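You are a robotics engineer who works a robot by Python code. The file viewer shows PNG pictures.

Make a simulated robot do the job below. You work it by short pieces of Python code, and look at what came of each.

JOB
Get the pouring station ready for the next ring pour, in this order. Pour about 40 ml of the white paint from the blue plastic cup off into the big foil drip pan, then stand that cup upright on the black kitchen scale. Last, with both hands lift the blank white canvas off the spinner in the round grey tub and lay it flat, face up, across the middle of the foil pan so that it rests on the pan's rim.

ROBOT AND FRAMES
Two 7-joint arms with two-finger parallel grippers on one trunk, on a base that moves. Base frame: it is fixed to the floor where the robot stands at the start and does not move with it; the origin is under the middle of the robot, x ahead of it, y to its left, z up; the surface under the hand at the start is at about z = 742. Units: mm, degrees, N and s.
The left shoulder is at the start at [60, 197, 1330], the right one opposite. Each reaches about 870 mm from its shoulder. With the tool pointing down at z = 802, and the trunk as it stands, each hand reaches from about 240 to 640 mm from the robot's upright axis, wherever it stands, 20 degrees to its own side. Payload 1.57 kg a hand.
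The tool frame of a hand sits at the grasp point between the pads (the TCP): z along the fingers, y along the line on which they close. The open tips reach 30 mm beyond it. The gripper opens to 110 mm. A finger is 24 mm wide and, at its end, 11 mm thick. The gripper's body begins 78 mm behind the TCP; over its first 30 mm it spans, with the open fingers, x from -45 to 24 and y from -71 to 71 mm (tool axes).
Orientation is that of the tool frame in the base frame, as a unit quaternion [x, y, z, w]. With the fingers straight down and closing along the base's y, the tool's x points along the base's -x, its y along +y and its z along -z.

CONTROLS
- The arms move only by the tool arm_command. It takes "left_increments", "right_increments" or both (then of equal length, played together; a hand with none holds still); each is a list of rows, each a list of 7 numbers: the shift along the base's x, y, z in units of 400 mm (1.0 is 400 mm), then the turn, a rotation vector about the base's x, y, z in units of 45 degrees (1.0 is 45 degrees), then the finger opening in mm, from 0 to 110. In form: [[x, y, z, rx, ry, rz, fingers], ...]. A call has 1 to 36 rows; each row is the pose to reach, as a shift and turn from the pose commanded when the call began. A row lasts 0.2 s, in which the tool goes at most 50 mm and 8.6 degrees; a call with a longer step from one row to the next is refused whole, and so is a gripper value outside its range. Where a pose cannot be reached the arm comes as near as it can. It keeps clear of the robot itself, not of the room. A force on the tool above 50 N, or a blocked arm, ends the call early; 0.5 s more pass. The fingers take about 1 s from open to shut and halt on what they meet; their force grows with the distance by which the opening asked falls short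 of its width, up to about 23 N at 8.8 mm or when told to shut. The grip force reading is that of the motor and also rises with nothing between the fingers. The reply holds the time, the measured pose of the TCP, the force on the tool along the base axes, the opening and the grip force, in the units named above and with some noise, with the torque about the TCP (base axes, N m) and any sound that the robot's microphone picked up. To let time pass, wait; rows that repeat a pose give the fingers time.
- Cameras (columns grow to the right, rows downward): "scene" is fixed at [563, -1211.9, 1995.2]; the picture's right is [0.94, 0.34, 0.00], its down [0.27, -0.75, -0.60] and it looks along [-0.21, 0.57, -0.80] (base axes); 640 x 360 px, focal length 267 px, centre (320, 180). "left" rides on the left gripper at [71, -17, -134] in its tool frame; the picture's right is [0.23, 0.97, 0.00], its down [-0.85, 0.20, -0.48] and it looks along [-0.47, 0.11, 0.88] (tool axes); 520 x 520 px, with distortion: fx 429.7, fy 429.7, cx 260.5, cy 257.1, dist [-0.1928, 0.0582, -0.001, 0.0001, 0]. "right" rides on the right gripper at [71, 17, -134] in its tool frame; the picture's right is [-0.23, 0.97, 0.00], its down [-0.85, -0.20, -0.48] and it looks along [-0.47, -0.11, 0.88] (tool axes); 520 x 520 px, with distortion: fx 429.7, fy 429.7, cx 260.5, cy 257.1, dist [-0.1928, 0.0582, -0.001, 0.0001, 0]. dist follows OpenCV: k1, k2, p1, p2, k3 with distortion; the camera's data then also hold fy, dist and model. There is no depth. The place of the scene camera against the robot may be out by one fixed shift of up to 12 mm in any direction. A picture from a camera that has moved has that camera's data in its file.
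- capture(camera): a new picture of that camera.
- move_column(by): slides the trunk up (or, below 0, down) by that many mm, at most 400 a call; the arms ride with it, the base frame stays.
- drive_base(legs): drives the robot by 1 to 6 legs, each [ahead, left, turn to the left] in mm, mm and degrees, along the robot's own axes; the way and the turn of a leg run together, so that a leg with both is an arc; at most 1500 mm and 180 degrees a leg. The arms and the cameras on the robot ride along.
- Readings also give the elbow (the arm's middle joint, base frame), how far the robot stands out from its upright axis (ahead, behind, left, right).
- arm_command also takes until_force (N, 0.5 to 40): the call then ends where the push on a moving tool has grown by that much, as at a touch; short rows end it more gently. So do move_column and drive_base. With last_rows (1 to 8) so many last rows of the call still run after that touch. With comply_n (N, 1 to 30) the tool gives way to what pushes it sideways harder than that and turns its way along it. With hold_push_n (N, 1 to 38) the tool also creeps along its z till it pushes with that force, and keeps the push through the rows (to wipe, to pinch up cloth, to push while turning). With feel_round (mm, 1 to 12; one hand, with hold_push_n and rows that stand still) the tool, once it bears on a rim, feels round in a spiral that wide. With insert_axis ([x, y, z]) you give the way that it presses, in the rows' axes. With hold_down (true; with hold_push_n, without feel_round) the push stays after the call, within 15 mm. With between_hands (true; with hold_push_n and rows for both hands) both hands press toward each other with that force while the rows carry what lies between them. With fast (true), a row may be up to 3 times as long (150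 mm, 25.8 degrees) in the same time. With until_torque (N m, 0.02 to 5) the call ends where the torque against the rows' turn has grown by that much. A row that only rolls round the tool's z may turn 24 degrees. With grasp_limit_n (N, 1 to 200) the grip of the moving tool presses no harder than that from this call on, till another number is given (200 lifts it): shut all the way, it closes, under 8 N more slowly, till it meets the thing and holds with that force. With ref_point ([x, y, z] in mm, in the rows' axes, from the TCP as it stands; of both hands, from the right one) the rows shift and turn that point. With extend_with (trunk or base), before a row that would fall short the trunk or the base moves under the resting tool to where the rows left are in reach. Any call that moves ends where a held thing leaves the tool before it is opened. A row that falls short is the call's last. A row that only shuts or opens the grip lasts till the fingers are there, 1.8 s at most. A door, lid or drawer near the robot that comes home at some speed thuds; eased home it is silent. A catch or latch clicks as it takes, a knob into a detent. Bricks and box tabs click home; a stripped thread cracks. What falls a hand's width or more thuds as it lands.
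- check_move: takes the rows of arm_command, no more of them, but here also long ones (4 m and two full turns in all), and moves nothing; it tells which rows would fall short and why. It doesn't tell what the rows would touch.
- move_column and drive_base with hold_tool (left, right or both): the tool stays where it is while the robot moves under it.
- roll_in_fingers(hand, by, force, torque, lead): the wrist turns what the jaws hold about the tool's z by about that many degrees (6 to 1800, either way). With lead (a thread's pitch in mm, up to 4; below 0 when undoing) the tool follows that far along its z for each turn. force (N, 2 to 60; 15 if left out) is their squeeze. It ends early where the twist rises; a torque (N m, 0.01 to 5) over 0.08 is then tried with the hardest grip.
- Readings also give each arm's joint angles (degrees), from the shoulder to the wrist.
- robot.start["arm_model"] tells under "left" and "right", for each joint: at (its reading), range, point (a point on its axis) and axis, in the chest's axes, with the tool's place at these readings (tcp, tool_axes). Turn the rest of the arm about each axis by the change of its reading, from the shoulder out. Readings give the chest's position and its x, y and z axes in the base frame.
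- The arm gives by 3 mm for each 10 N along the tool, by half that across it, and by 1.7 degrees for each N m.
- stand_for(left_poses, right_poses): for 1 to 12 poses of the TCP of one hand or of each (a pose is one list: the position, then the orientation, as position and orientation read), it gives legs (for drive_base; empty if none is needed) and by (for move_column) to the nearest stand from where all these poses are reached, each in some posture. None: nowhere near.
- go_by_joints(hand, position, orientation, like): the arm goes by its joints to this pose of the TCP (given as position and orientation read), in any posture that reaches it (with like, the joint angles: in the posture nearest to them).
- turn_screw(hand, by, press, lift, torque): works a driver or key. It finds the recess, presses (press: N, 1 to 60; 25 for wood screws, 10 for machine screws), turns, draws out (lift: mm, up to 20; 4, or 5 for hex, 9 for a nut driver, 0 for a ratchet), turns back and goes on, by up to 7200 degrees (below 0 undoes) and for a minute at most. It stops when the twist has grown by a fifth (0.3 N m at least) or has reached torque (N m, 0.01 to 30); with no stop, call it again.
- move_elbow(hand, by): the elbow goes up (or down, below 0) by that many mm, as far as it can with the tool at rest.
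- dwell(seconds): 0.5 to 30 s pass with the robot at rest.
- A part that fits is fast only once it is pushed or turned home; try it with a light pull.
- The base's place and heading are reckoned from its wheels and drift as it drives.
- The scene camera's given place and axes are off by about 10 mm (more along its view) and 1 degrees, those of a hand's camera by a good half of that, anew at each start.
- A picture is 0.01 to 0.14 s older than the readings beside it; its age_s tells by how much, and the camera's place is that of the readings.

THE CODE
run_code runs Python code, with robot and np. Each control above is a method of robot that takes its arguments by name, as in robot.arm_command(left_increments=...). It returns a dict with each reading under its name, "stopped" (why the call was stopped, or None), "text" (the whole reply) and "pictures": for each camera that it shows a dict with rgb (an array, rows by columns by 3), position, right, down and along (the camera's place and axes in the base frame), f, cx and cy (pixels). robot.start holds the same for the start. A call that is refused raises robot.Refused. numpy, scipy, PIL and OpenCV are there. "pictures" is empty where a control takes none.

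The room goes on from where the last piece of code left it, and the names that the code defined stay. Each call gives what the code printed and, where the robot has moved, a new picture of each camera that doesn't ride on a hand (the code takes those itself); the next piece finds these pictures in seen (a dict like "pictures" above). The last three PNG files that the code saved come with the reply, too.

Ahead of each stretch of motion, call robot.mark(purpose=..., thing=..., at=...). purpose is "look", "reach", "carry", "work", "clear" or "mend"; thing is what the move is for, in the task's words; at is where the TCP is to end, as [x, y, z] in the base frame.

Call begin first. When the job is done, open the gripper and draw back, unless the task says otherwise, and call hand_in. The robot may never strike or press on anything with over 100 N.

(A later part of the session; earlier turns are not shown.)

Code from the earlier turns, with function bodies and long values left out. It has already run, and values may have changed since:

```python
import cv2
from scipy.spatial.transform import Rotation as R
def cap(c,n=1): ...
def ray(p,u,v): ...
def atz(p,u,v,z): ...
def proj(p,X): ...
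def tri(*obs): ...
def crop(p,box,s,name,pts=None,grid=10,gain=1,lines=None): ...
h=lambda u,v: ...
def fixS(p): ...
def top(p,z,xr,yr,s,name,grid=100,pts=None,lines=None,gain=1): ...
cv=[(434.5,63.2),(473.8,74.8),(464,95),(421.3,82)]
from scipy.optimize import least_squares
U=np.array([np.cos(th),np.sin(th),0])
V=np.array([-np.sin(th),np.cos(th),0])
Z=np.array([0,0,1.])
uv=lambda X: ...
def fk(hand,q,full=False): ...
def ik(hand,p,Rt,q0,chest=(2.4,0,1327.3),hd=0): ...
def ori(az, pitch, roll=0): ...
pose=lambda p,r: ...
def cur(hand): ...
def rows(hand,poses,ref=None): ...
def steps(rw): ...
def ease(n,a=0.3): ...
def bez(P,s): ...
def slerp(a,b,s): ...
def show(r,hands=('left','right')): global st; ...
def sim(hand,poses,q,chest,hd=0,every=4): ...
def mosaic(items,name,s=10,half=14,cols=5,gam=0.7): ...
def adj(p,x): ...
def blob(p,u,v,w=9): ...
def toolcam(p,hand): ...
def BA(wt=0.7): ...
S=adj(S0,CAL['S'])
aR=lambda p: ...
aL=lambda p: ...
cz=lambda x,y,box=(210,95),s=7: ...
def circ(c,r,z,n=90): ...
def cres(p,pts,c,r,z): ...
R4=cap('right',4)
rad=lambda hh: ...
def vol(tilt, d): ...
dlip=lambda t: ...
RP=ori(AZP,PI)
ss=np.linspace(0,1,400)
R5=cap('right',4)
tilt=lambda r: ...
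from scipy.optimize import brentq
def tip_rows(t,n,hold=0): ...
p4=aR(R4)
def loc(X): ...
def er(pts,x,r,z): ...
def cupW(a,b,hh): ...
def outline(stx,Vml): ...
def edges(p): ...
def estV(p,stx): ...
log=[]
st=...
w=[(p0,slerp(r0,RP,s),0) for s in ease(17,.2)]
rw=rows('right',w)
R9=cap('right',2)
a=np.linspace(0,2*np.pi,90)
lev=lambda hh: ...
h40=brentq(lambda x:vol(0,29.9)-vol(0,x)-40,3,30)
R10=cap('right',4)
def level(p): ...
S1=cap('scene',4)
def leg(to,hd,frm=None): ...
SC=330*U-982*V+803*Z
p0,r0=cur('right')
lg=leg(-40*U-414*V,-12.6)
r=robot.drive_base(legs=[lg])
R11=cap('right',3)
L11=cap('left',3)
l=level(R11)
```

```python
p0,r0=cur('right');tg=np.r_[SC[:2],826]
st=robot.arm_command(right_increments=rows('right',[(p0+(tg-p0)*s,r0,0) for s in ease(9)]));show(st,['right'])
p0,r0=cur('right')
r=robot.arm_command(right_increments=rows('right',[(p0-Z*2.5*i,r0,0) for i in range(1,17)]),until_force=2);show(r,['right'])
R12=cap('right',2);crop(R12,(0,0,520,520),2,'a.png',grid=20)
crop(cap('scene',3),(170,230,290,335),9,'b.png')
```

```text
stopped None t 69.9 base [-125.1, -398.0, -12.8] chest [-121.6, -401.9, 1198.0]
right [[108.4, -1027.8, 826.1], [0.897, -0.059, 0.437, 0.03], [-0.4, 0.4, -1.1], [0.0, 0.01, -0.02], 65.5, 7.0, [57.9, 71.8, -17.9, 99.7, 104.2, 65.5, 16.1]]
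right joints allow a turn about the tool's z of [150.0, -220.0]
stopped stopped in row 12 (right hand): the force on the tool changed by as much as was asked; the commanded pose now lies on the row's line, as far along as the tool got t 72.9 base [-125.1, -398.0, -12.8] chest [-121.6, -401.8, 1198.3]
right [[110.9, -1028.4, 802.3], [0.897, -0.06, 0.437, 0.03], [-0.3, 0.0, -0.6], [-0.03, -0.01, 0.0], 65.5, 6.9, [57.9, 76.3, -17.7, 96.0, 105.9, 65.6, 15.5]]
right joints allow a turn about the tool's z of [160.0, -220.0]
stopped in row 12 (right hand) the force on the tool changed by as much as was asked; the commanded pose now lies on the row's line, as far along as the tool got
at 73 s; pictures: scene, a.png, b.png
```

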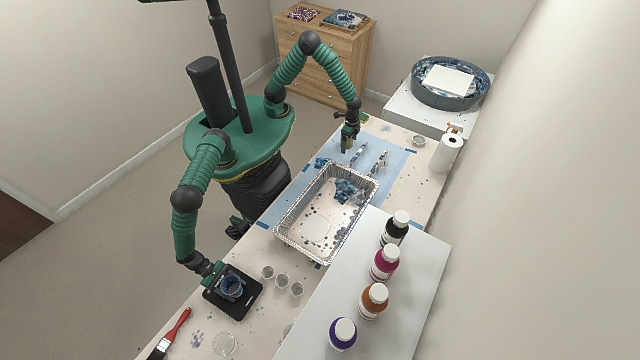

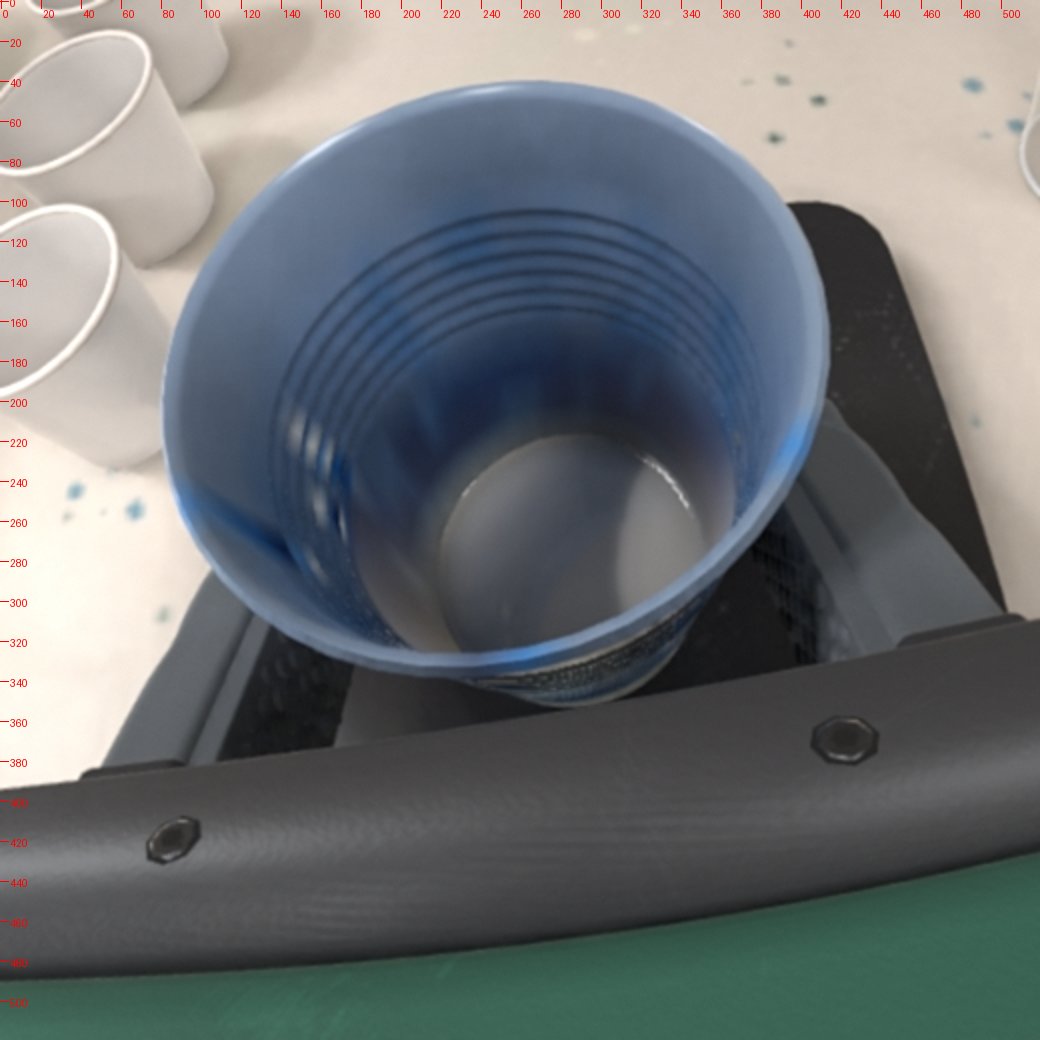

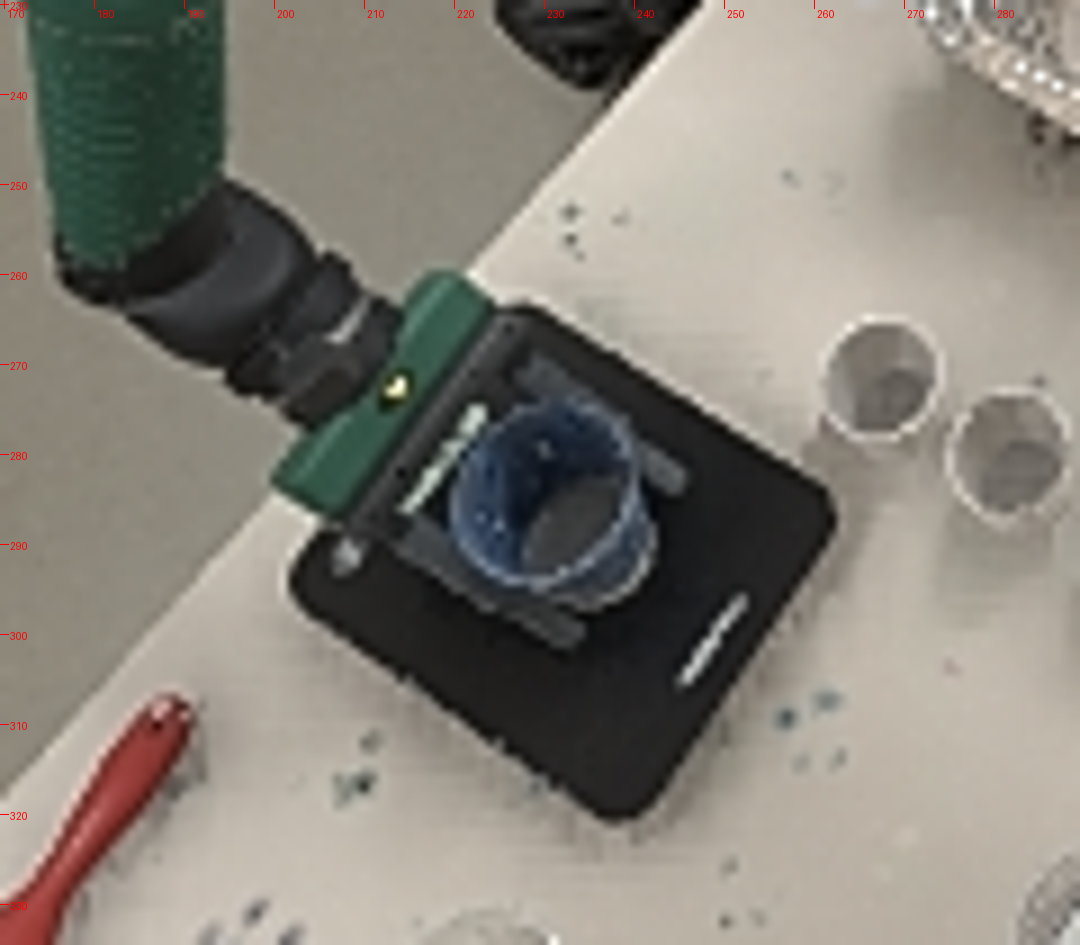

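```python
S2=cap('scene',8)
c2=lambda x,y:cz(x,y,(375,40),10)
trim=[c2(*q) for q in [(362,330),(400,240),(500,180),(650,158),(850,185),(1000,250),(1110,335),(1155,440),(1120,530),(1020,578),(880,590),(700,572),(540,512),(420,425)]]
tb=[c2(*q) for q in [(355,490),(400,575),(500,645),(650,700),(800,718),(950,697)]]
s=least_squares(lambda x:np.r_[cres(S,trim,x,x[2],x[3]),cres(S,tb,x,x[4],760)],[850,800,280,900,270]);print(s.x,uv(np.r_[s.x[:2],0]),s.fun.round());TUB=s.x
for z in [840,860,880]:
    C=np.array([atz(S,*q,z) for q in cv]);print(z,uv(C.mean(0)),np.linalg.norm(C-np.roll(C,-1,0),axis=1),[uv(c) for c in C])
print([uv(atz(S,*q,760)) for q in [(382.5,107.7),(424,54),(494.5,74),(467,139)]])
g=dict(S2);g['rgb']=(255*(S2['rgb']/255.)**0.7).astype(np.uint8)
crop(g,(260,0,420,130),8,'a.png');crop(g,(170,90,310,250),7,'b.png')
```

```text
[858.83 816.3  280.71 880.9  261.34] [660.08 983.99   0.  ] [ 2. -3.  0.  4.  5. -4. -5. -5.  3.  4. -2.  2. -1. -2. -3.  2. -0. -1.
 -1.  4.]
840 [ 654.87 1012.8   840.  ] [306.41 300.95 309.46 310.66] [array([ 501.01, 1166.61,  840.  ]), array([ 807.42, 1164.79,  840.  ]), array([810.2 , 863.85, 840.  ]), array([500.84, 855.95, 840.  ])]
860 [657.62 976.61 860.  ] [301.04 295.67 304.03 305.21] [array([ 506.47, 1127.72,  860.  ]), array([ 807.5 , 1125.93,  860.  ]), array([810.23, 830.27, 860.  ]), array([506.3 , 822.51, 860.  ])]
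880 [660.38 940.42 880.  ] [295.67 290.39 298.61 299.76] [array([ 511.93, 1088.83,  880.  ]), array([ 807.59, 1087.07,  880.  ]), array([810.27, 796.69, 880.  ]), array([511.76, 789.07, 880.  ])]
[array([352.32, 527.16, 760.  ]), array([ 351.36, 1423.34,  760.  ]), array([ 948.01, 1424.01,  760.  ]), array([948.89, 526.61, 760.  ])]
at 73 s; pictures: a.png, b.png
```

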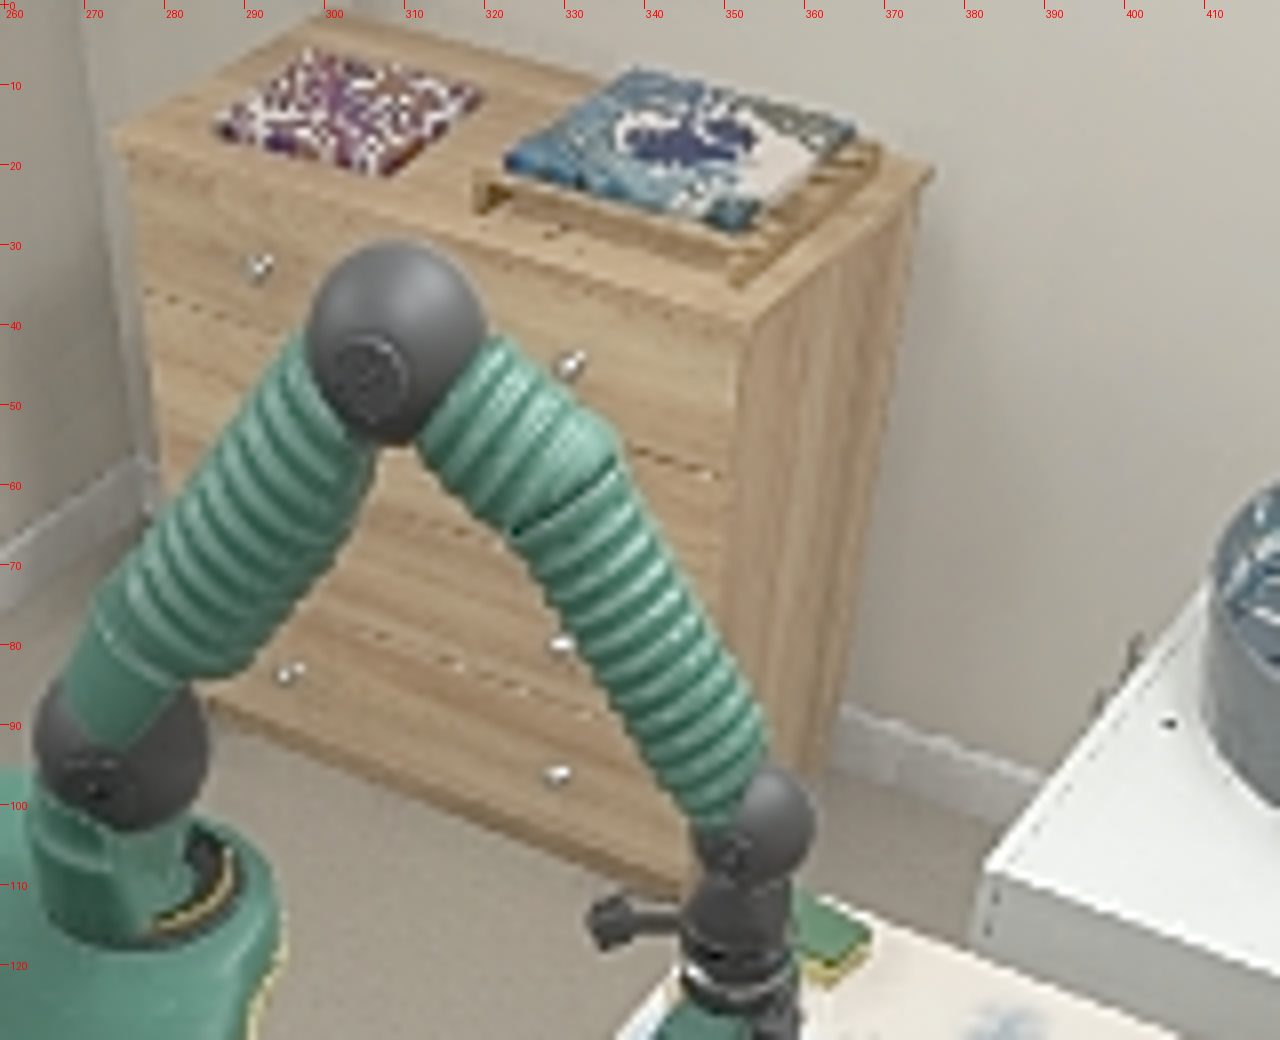

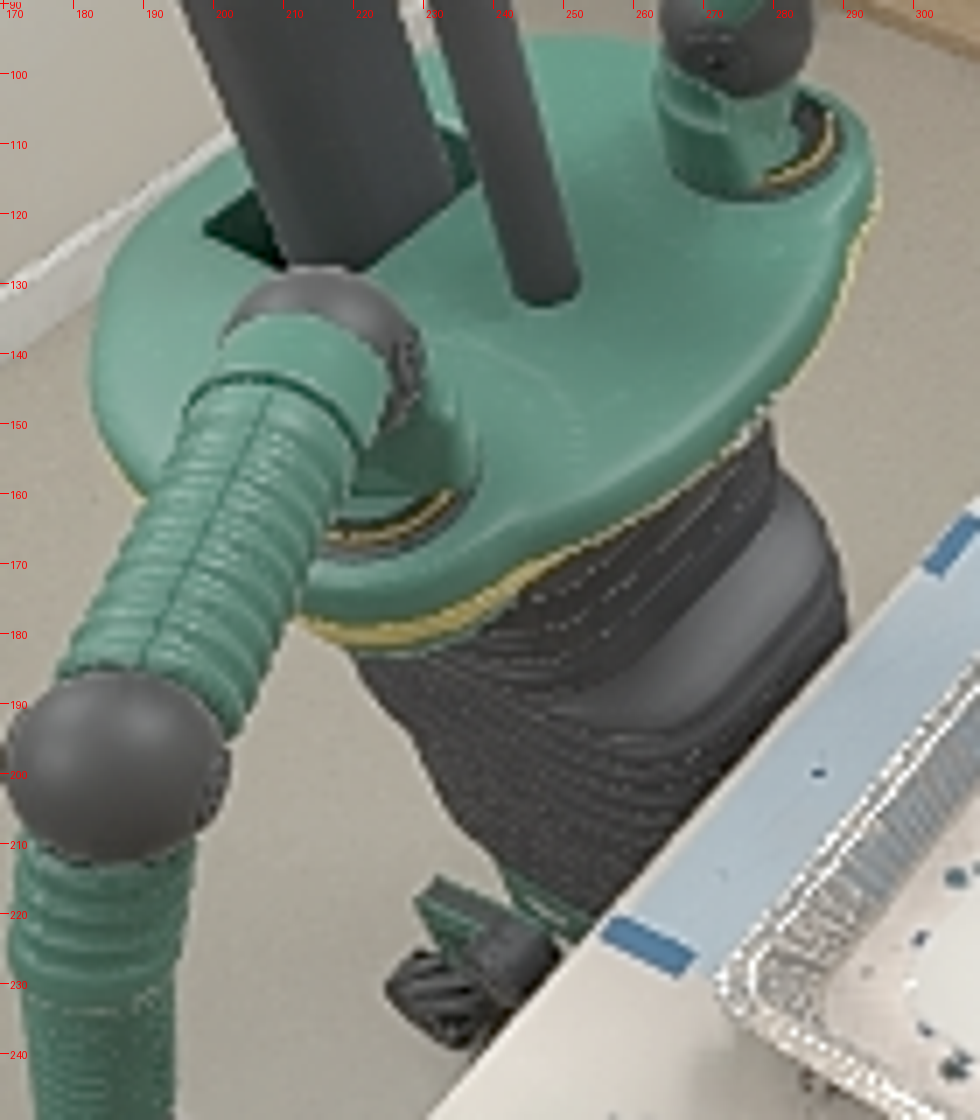

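```python
p0,r0=cur('right');pl,rl=cur('left');zt=r0.apply([0,0,1])
bx,by,bh=st['robot x, y, heading'];RB=R.from_euler('z',bh,degrees=True);W=lambda x,y,z:RB.apply([x,y,z])+[bx,by,0]
eR=W(615,-81,1050);eL=W(615,319,1050);oR=ori(bh+90,90);oL=ori(bh-90,90)
P_=[p0,p0-100*zt,p0-110*zt+60*Z,p0-110*zt+170*Z,p0-60*zt+230*Z,eR-[100,100,0],eR]
pts=np.array([bez(P_,s) for s in ss]);L_=np.r_[0,np.cumsum(np.linalg.norm(np.diff(pts,axis=0),axis=1))];print(L_[-1])
sm=lambda x:np.interp(x,np.linspace(0,1,101),np.r_[0,ease(100,.15)])
wr=[(p0,r0,110)];wl=[(pl,rl,110)]
for s in ease(34,.2):
    k=sm((s*L_[-1]-130)/(L_[-1]-130))
    wr.append((bez(P_,np.interp(s*L_[-1],L_,ss)),slerp(r0,oR,k),110));wl.append((pl+(eL-pl)*s,slerp(rl,oL,s),110))
rwR=rows('right',wr);rwL=rows('left',wl);print(steps(rwR),steps(rwL));print([uv(w[0]).round() for w in wr[:18]])
q=sim('right',wr,st['right_joint angles'],st['chest position'],bh,6);q=sim('left',wl,st['left_joint angles'],st['chest position'],bh,12)
print(robot.check_move(left_increments=rwL,right_increments=rwR)['text'])
```

```text
777.5476148498633
(np.float64(28.587680498082168), np.float64(5.030265191328702)) (np.float64(6.978362808646013), np.float64(3.298381728262166))
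[array([ 333., -979.,  802.]), array([ 331., -980.,  804.]), array([ 326., -980.,  808.]), array([ 318., -981.,  815.]), array([ 308., -982.,  825.]), array([ 296., -983.,  839.]), array([ 283., -983.,  859.]), array([ 272., -984.,  884.]), array([ 265., -983.,  911.]), array([ 264., -979.,  940.]), array([ 268., -970.,  966.]), array([ 278., -956.,  989.]), array([ 291., -938., 1007.]), array([ 306., -917., 1019.]), array([ 322., -895., 1028.]), array([ 338., -872., 1035.]), array([ 354., -849., 1040.]), array([ 370., -826., 1044.])]
0 [  111. -1028.   802.] [ 58.  76. -18.  96. 106.  65.  16.] 0.0
6 [   62. -1022.   859.] [ 60.  67. -23. 105. 100.  70.  15.] 0.0
12 [  79. -979. 1007.] [ 48.  38. -32. 121.  83.  66.  23.] 0.0
18 [ 202. -867. 1047.] [ 18.  21. -29. 126.  64.  44.  40.] 0.0
24 [ 324. -747. 1052.] [-13.  27. -29. 108.  35.  44.  73.] 0.0
30 [ 433. -637. 1050.] [-25.  48. -28.  70.  23.  67.  87.] 0.0
34 [ 457. -613. 1050.] [-25.  54. -27.  60.  23.  72.  91.] 0.0
0 [ 367. -211.  985.] [ 21.  28.   8. 116.  -7.  37.  -8.] 0.0
12 [ 424. -215. 1006.] [ 15.  33.   2. 101.  -2.  46.  16.] 0.0
24 [ 502. -220. 1034.] [ 9. 43. -7. 77.  6. 60. 52.] 0.0
34 [ 545. -223. 1050.] [  7.  52. -11.  59.   9.  70.  73.] 0.0
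every row is in reach
at 73 s; pictures: scene
```

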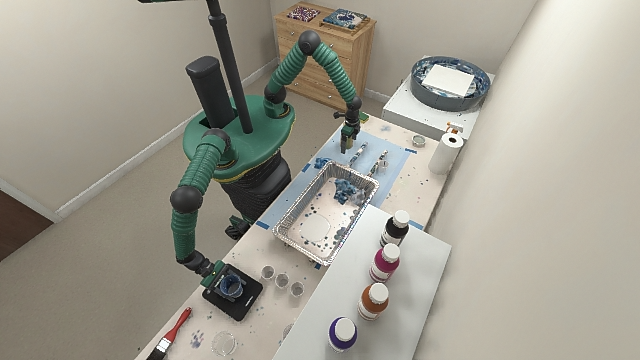

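```python
robot.mark(purpose='clear',thing='blue plastic cup',at=[float(x) for x in eR])
r=robot.arm_command(right_increments=[[0,0,0,0,0,0,110]]);show(r,['right'])
if r['right_opening']>105:
    r=robot.arm_command(left_increments=rwL[1:],right_increments=rwR[1:]);show(r);print(r['stands out'])
R13=cap('right',4);L13=cap('left',4);st13=st
crop(R13,(0,0,520,520),2,'a.png',grid=20);crop(L13,(0,0,520,520),2,'b.png',grid=20)
S3=cap('scene',6);crop(S3,(170,230,290,335),9,'c.png')
```

```text
stopped None t 73.6 base [-125.1, -398.0, -12.8] chest [-121.6, -401.8, 1198.3]
right [[111.0, -1028.5, 802.4], [0.897, -0.061, 0.436, 0.03], [0.2, 0.1, 0.0], [0.02, -0.03, -0.03], 109.9, 0.1, [57.9, 76.3, -17.7, 95.9, 105.8, 65.5, 15.7]]
left_mean force [0.11, -0.07, -0.22]
right_mean force [-0.02, 0.27, 0.27]
right joints allow a turn about the tool's z of [160.0, -220.0]
stopped None t 81.5 base [-125.0, -398.0, -12.8] chest [-119.3, -399.2, 1199.2]
left [[543.8, -222.0, 1052.3], [-0.621, 0.784, 0.002, 0.0], [-1.1, 0.4, 0.7], [0.02, 0.0, 0.0], 109.9, 0.1, [6.4, 50.3, -12.0, 60.6, 9.8, 69.9, 72.1]]
right [[454.5, -613.8, 1048.9], [0.782, 0.623, 0.002, -0.001], [0.2, -0.2, 0.2], [0.02, -0.01, 0.01], 109.9, 0.0, [-25.0, 51.6, -26.0, 62.7, 21.7, 69.9, 90.7]]
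left joints allow a turn about the tool's z of [270.0, -110.0]
right joints allow a turn about the tool's z of [50.0, -290.0]
[684.0, 291.0, 366.0, 285.0]
at 82 s; pictures: scene, a.png, b.png, c.png
```

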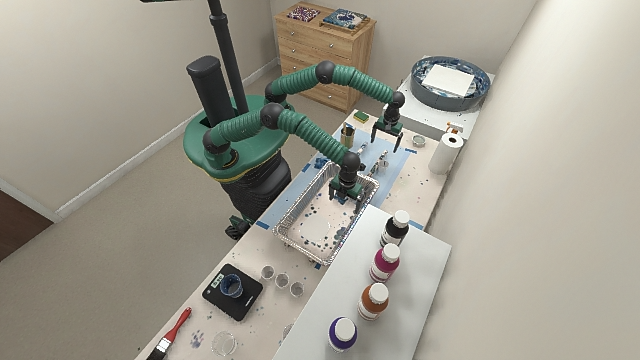

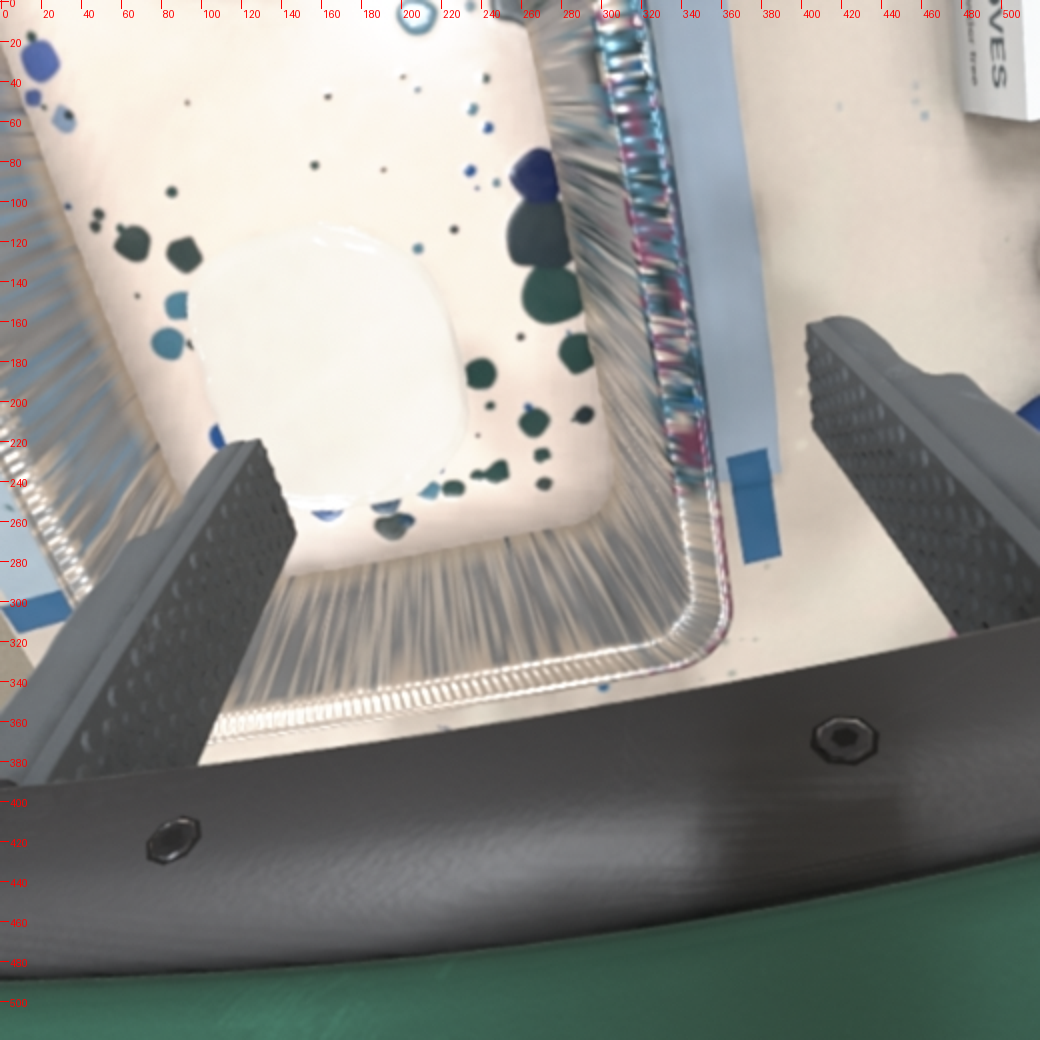

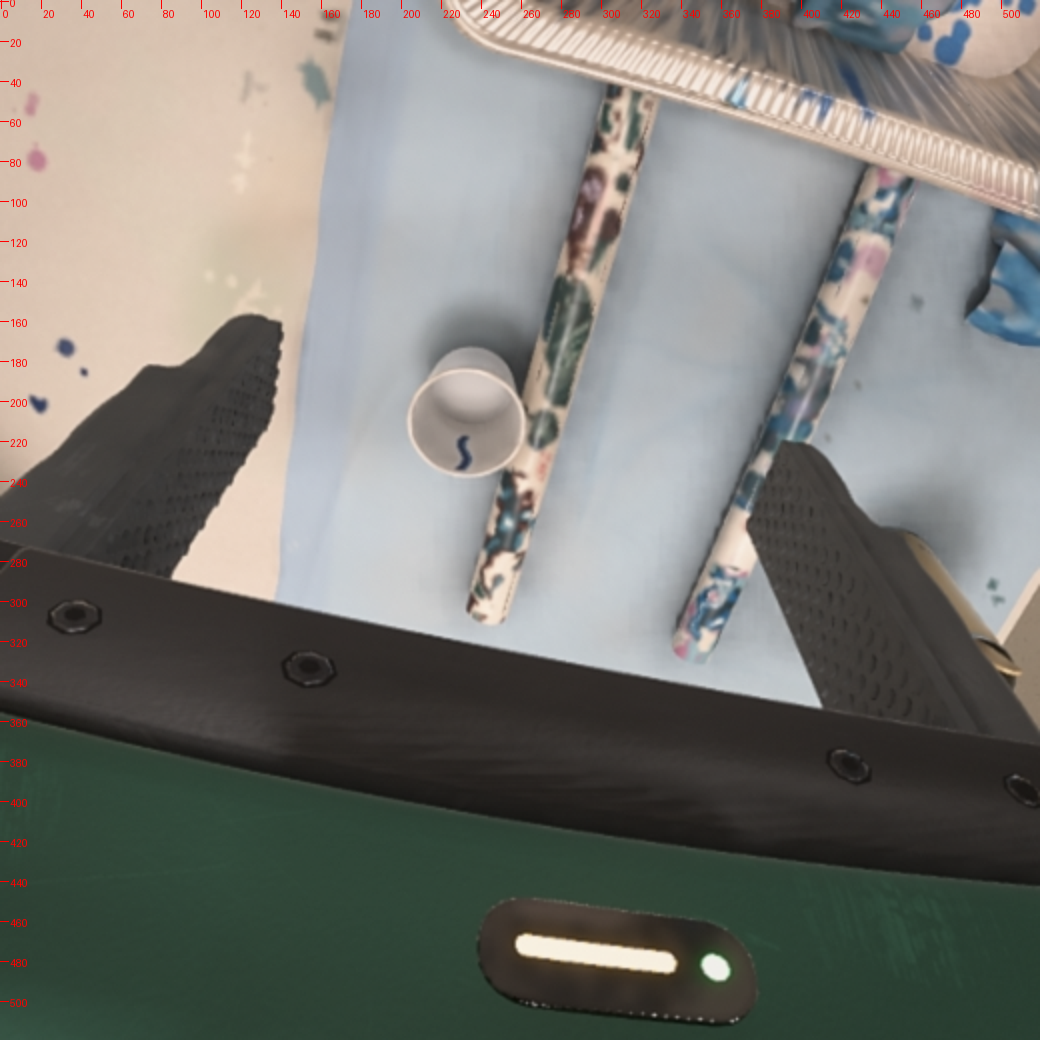

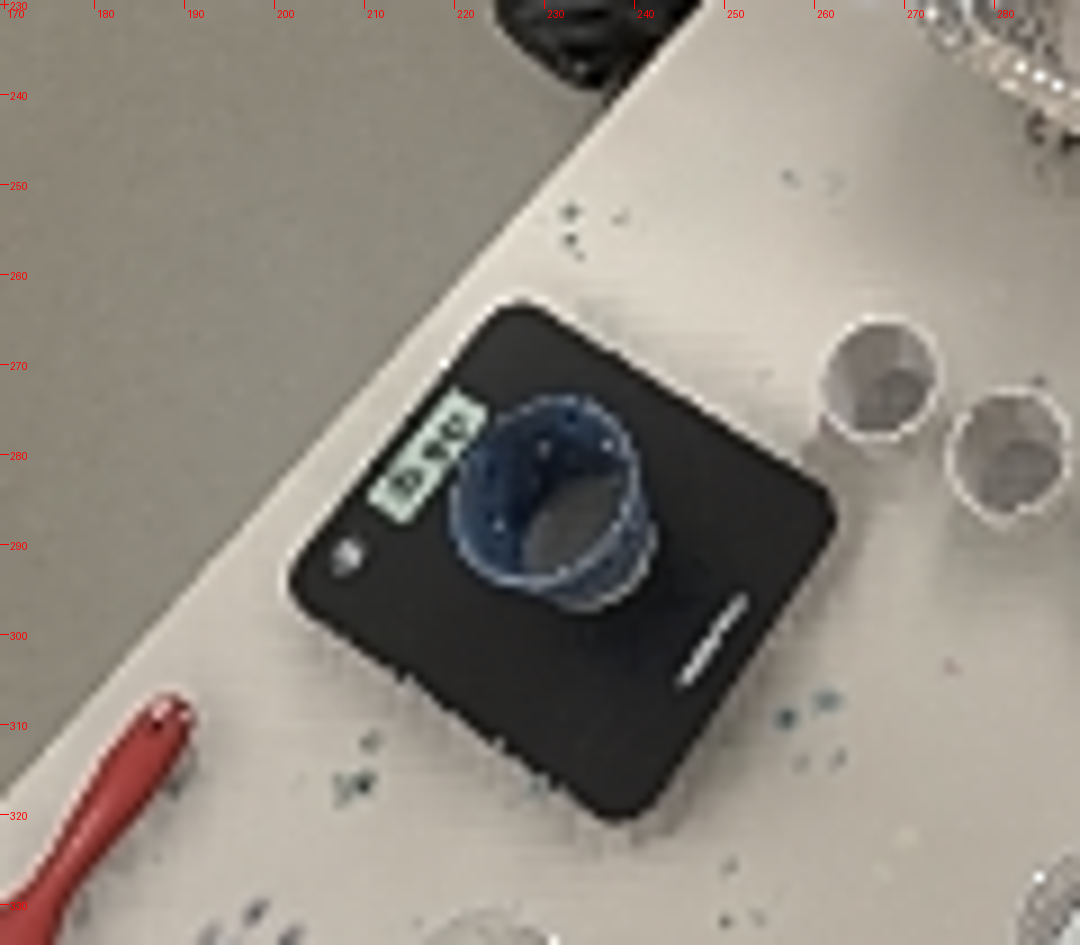

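```python
def legs(pts_,hd=-12.6):
    f=list(st['robot x, y, heading']);o=[]
    for u,v in pts_:
        t=u*U+v*V;o.append(leg(t,hd,f));f=[t[0],t[1],hd]
    return o
robot.mark(purpose='reach',thing='blank white canvas',at=[float(x) for x in 657*U+815*V+875*Z])
lg=legs([(-140,20),(-140,740),(20,850)]);print(lg)
r=robot.drive_base(legs=lg);show(r);print(uv(np.r_[r['robot x, y, heading'][:2],0]),uv(cur('right')[0]),uv(cur('left')[0]))
R14=cap('right',4);L14=cap('left',4);st14=st;S4=cap('scene',6)
crop(R14,(0,0,520,520),2,'a.png',grid=20);crop(L14,(0,0,520,520),2,'b.png',grid=20)
tips=lambda:[cur(hh)[0]+cur(hh)[1].apply([0,y,30]) for hh in ['left','right'] for y in (-60,60)]
crop(S4,(330,0,510,150),7,'c.png',pts=proj(S,tips()))
```

```text
[[-105.59171828282864, 435.4993687027186, 0.20000000000000107], [2.842170943040401e-14, 720.0, 0.0], [160.0, 110.00000000000006, 0.0]]
stopped None t 89.6 base [219.0, 828.7, -13.3] chest [221.2, 832.1, 1198.4]
left [[887.4, 1002.6, 1051.4], [-0.618, 0.786, 0.0, -0.001], [0.1, 0.0, 0.7], [0.01, 0.02, 0.05], 109.9, 0.0, [6.4, 50.4, -12.0, 60.5, 9.8, 69.9, 72.1]]
right [[792.8, 611.7, 1048.2], [0.785, 0.62, -0.001, -0.001], [-1.0, -0.6, -0.2], [0.01, -0.01, 0.0], 109.9, 0.1, [-25.0, 51.8, -26.0, 62.4, 21.6, 70.2, 90.8]]
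[ 32.95 856.52   0.  ] [ 640.27  769.91 1048.2 ] [ 647.32 1172.03 1051.4 ]
at 90 s; pictures: scene, a.png, b.png, c.png
```

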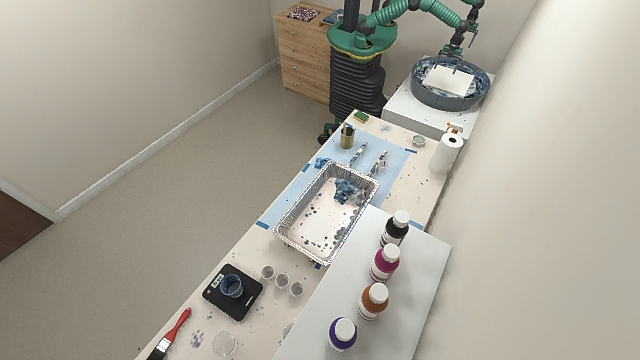

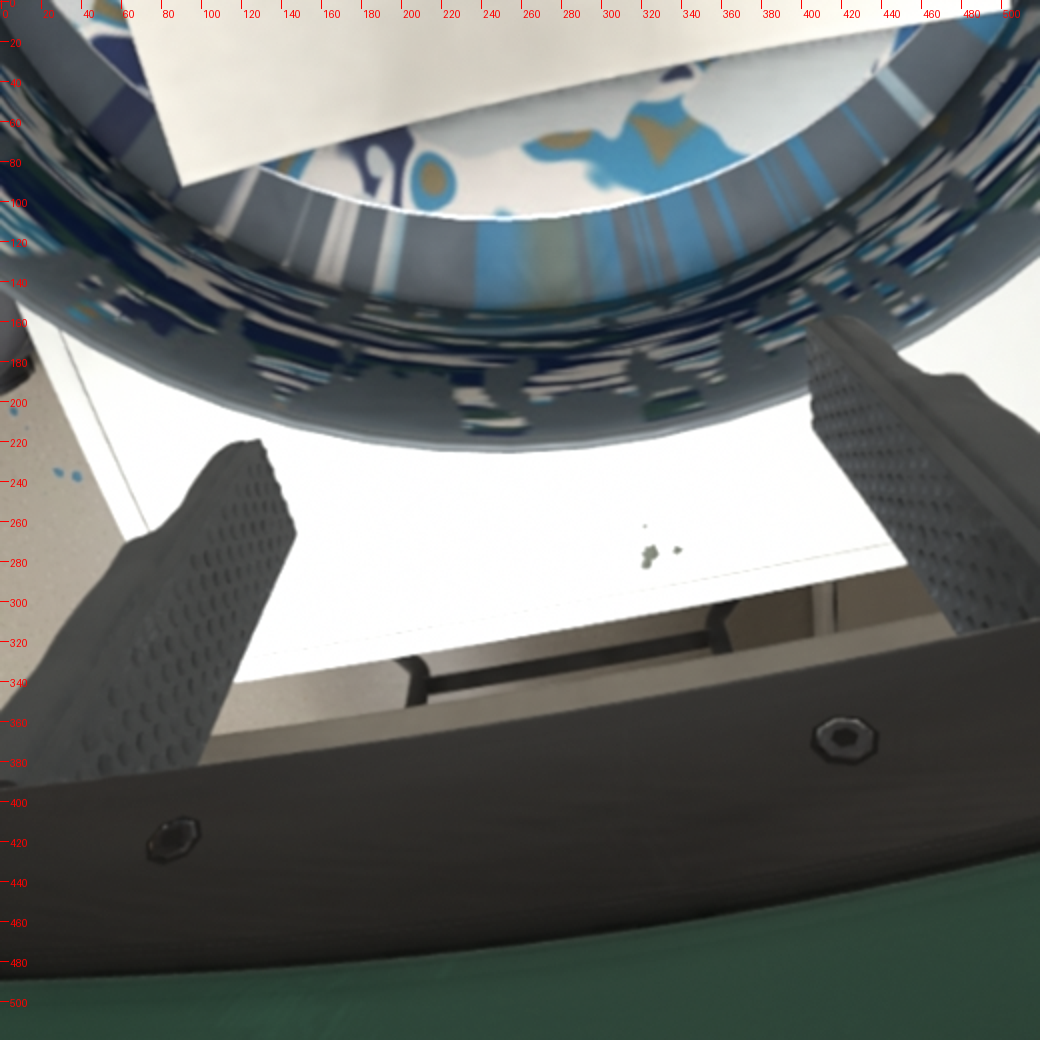

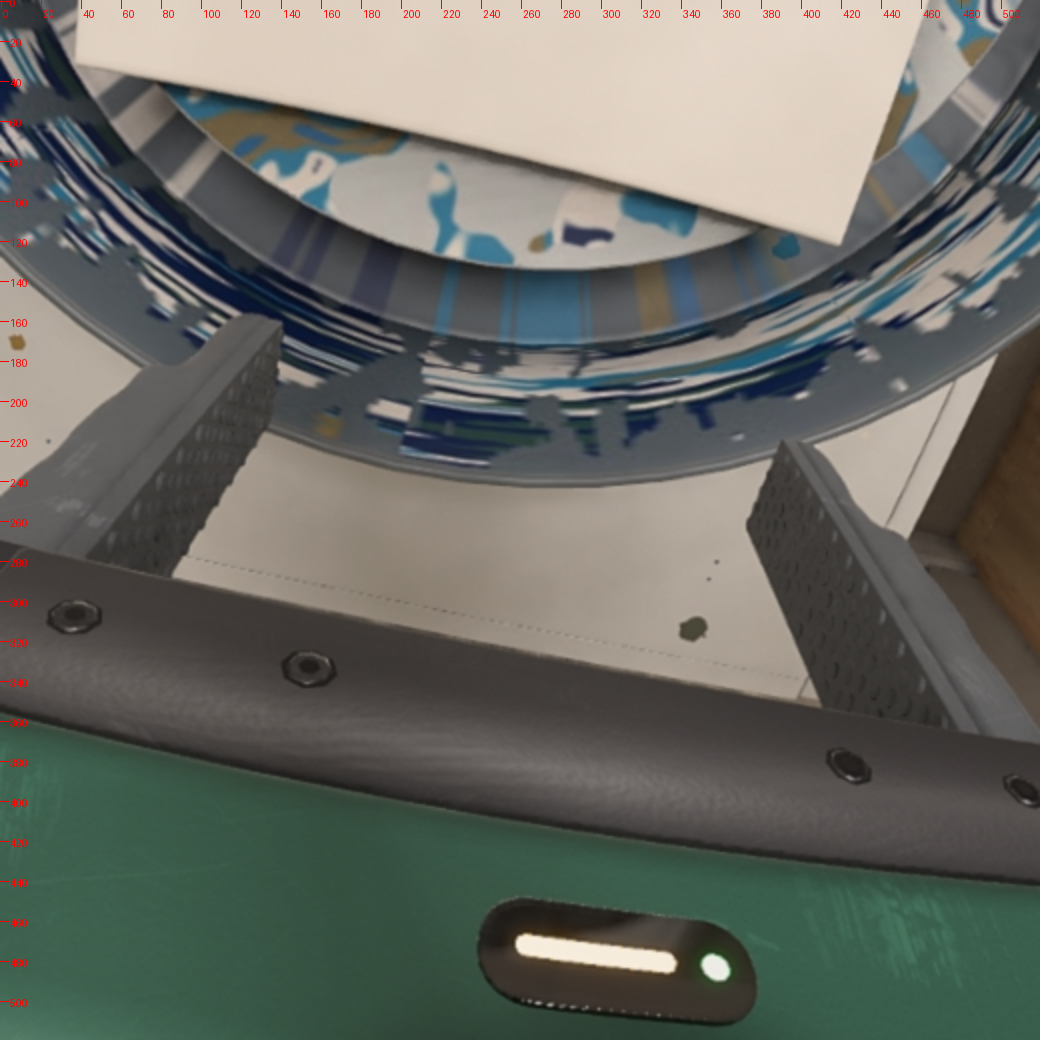

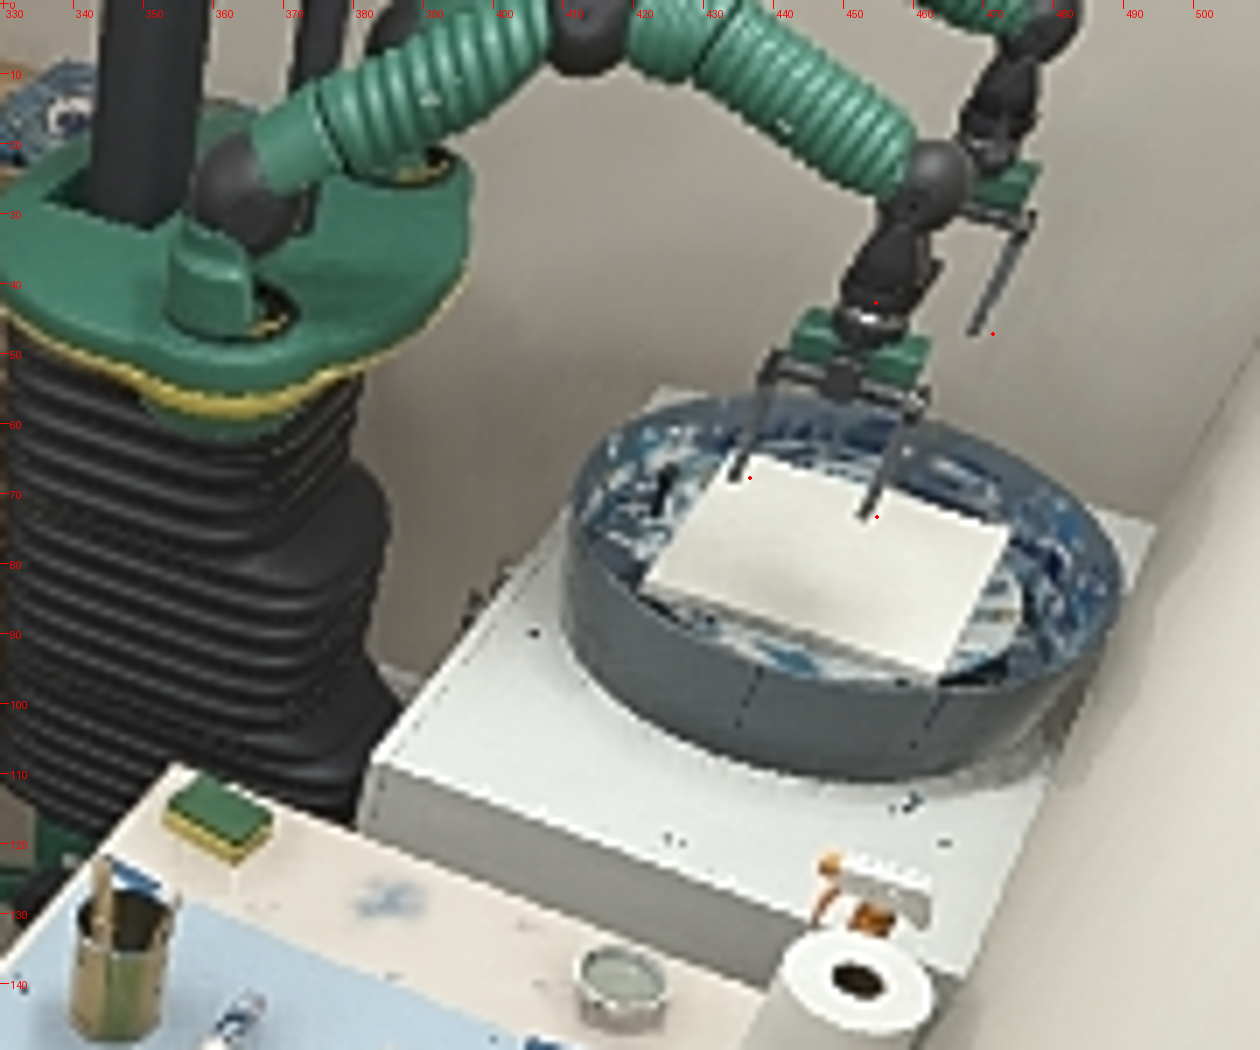

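```python
mosaic([(R14,91,93),(R14,505,5),(L14,38,31),(L14,420,122)],'a.png',cols=4,gam=1.5)
pr,pl_=aR(R14),aL(L14)
for z in [845,855,865]:
    C=np.array([atz(pr,91,93,z),atz(pr,505,5,z),atz(pl_,38,31.5,z),atz(pl_,420,122,z)])
    print(z,uv(C.mean(0)),np.linalg.norm(C-np.roll(C,-1,0),axis=1),[uv(c)[:2] for c in C])
plR=[h(*q) for q in [(262,168),(340,198),(420,214),(520,219),(620,203),(720,170),(820,115),(900,52),(80,22),(140,92)]]
plL=[h(*q) for q in [(160,90),(240,165),(330,220),(440,258),(560,269),(660,259),(750,234),(900,144),(975,68)]]
s=least_squares(lambda x:np.r_[cres(pr,plR,x,x[2],x[3]),cres(pl_,plL,x,x[2],x[3])],[850,800,200,840]);print(s.x,uv(np.r_[s.x[:2],0]),s.fun.round(1))
tR=[h(*q) for q in [(20,308),(150,385),(300,432),(500,453),(700,428),(800,397),(950,325),(1035,265)]]
tL=[h(*q) for q in [(5,260),(130,368),(300,447),(430,478),(560,488),(700,475),(900,410),(1030,333)]]
s=least_squares(lambda x:np.r_[cres(pr,tR,x,x[2],x[3]),cres(pl_,tL,x,x[2],x[3])],[850,800,280,880]);print(s.x,uv(np.r_[s.x[:2],0]),s.fun.round(1))
for z in [750,760,770]:print(z,[uv(atz(pr,*h(*q),z))[:2] for q in [(240,682),(900,566),(60,405)]],[uv(atz(pl_,*h(*q),z))[:2] for q in [(300,600),(800,697),(950,452)]])
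```

```text
845 [677.75 980.98 845.  ] [315.89 307.61 312.91 307.56] [array([517.99, 830.91]), array([833.8, 823.5]), array([ 836.02, 1131.1 ]), array([ 523.19, 1138.42])]
855 [677.2  980.65 855.  ] [306.36 306.26 303.91 306.22] [array([522.1 , 831.14]), array([828.38, 823.95]), array([ 831.07, 1130.2 ]), array([ 527.24, 1137.31])]
865 [676.64 980.32 865.  ] [296.83 304.91 294.9  304.87] [array([526.21, 831.37]), array([822.95, 824.41]), array([ 826.11, 1129.3 ]), array([ 531.29, 1136.2 ])]
[875.9  810.38 201.82 834.56] [678.02 981.94   0.  ] [-0.   0.5  0.2  0.5 -0.4 -0.4  0.   1.5 -3.5  0.  -1.1 -0.4  0.1  0.2
 -0.5 -0.2  0.6  1.   1.7]
[875.04 809.37 275.84 891.38] [677.41 980.76   0.  ] [-0.8  1.  -0.2 -0.7 -0.5 -0.3  0.8  1.  -2.4  1.4  0.7  0.1 -0.  -0.
 -0.1  0.3]
750 [array([388.14, 532.09]), array([813.05, 521.29]), array([362.37, 739.59])] [array([ 736.86, 1433.63]), array([ 393.52, 1442.21]), array([ 373.2 , 1245.96])]
760 [array([394.37, 539.28]), array([809.32, 528.73]), array([369.21, 741.91])] [array([ 735.21, 1426.09]), array([ 399.64, 1434.47]), array([ 379.77, 1242.66])]
770 [array([400.61, 546.47]), array([805.59, 536.17]), array([376.05, 744.23])] [array([ 733.56, 1418.55]), array([ 405.75, 1426.73]), array([ 386.34, 1239.35])]
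at 90 s; pictures: a.png
```

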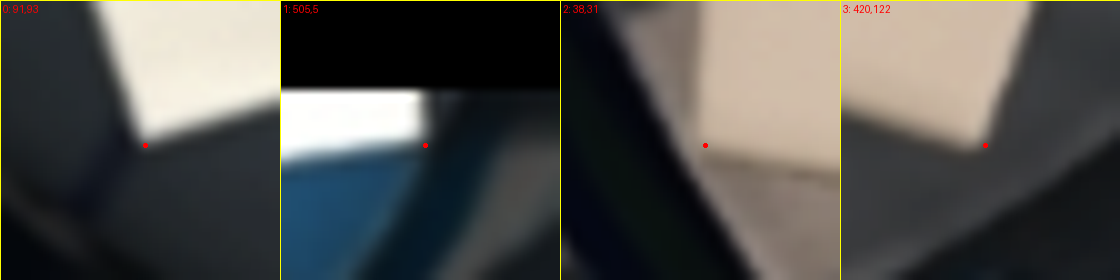

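```python
CC=677.2*U+980.6*V;ch_=-13.7;cu=np.array([np.cos(np.radians(ch_)),np.sin(np.radians(ch_)),0]);cw=np.cross(Z,cu)
oR=ori(ch_+90,89);oL=ori(ch_-90,89)
G=lambda sgn,gap,z:CC-6*cu+sgn*(152.7+12.5+gap)*cw+z*Z
pR,rR=cur('right');pL,rL=cur('left')
wr=[(pR+(G(-1,12,900)-pR)*s,slerp(rR,oR,s),110) for s in ease(10)];wl=[(pL+(G(1,12,900)-pL)*s,slerp(rL,oL,s),110) for s in ease(10)]
c=robot.check_move(left_increments=rows('left',wl+[(G(1,-3,869),oL,110)]),right_increments=rows('right',wr+[(G(-1,-3,869),oR,110)]))['text'];print(c)
print(ik('right',G(-1,-3,869),oR,np.array(st['right_joint angles']),st['chest position'],-13.3))
if c.startswith('every'):
    robot.mark(purpose='reach',thing='blank white canvas',at=[float(x) for x in G(-1,0,870)])
    show(robot.arm_command(left_increments=rows('left',wl),right_increments=rows('right',wr)))
    R15=cap('right',4);L15=cap('left',4);st15=st
    sq=lambda z:np.array([CC+z*Z+152.7*(a*cu+b*cw) for a,b in [(t,-1) for t in np.linspace(-.8,.8,20)]])
    for p,sg,n in [(aR(R15),0,'a.png'),(aL(L15),1,'b.png')]:
        arc=np.array([[875.9,810.4,834.6]+201.8*(np.sin(t)*cu+(2*sg-1)*np.cos(t)*cw) for t in np.linspace(-.6,.6,30)])
        crop(p,(0,0,520,520),2,n,grid=20,lines=[proj(p,sq(854)+sg*305.4*cw),proj(p,arc)])
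```

```text
every row is in reach
(array([-23.17,  78.97, -21.93,  41.95,  25.62,  62.18,  96.64]), np.float64(0.011264615418397864))
stopped None t 92.0 base [218.9, 828.5, -13.3] chest [222.4, 831.8, 1199.4]
left [[912.8, 983.1, 900.8], [-0.618, 0.786, -0.004, -0.007], [0.0, -0.2, 0.0], [0.01, -0.01, -0.01], 109.9, 0.1, [6.7, 70.2, -10.1, 50.8, 12.1, 59.9, 73.2]]
right [[829.0, 639.1, 900.4], [0.784, 0.62, 0.005, -0.005], [0.0, -0.1, 0.0], [0.03, -0.03, 0.0], 109.9, 0.0, [-23.0, 72.9, -22.0, 47.9, 24.7, 62.4, 94.5]]
left joints allow a turn about the tool's z of [270.0, -110.0]
right joints allow a turn about the tool's z of [60.0, -290.0]
at 92 s; pictures: scene, a.png, b.png
```

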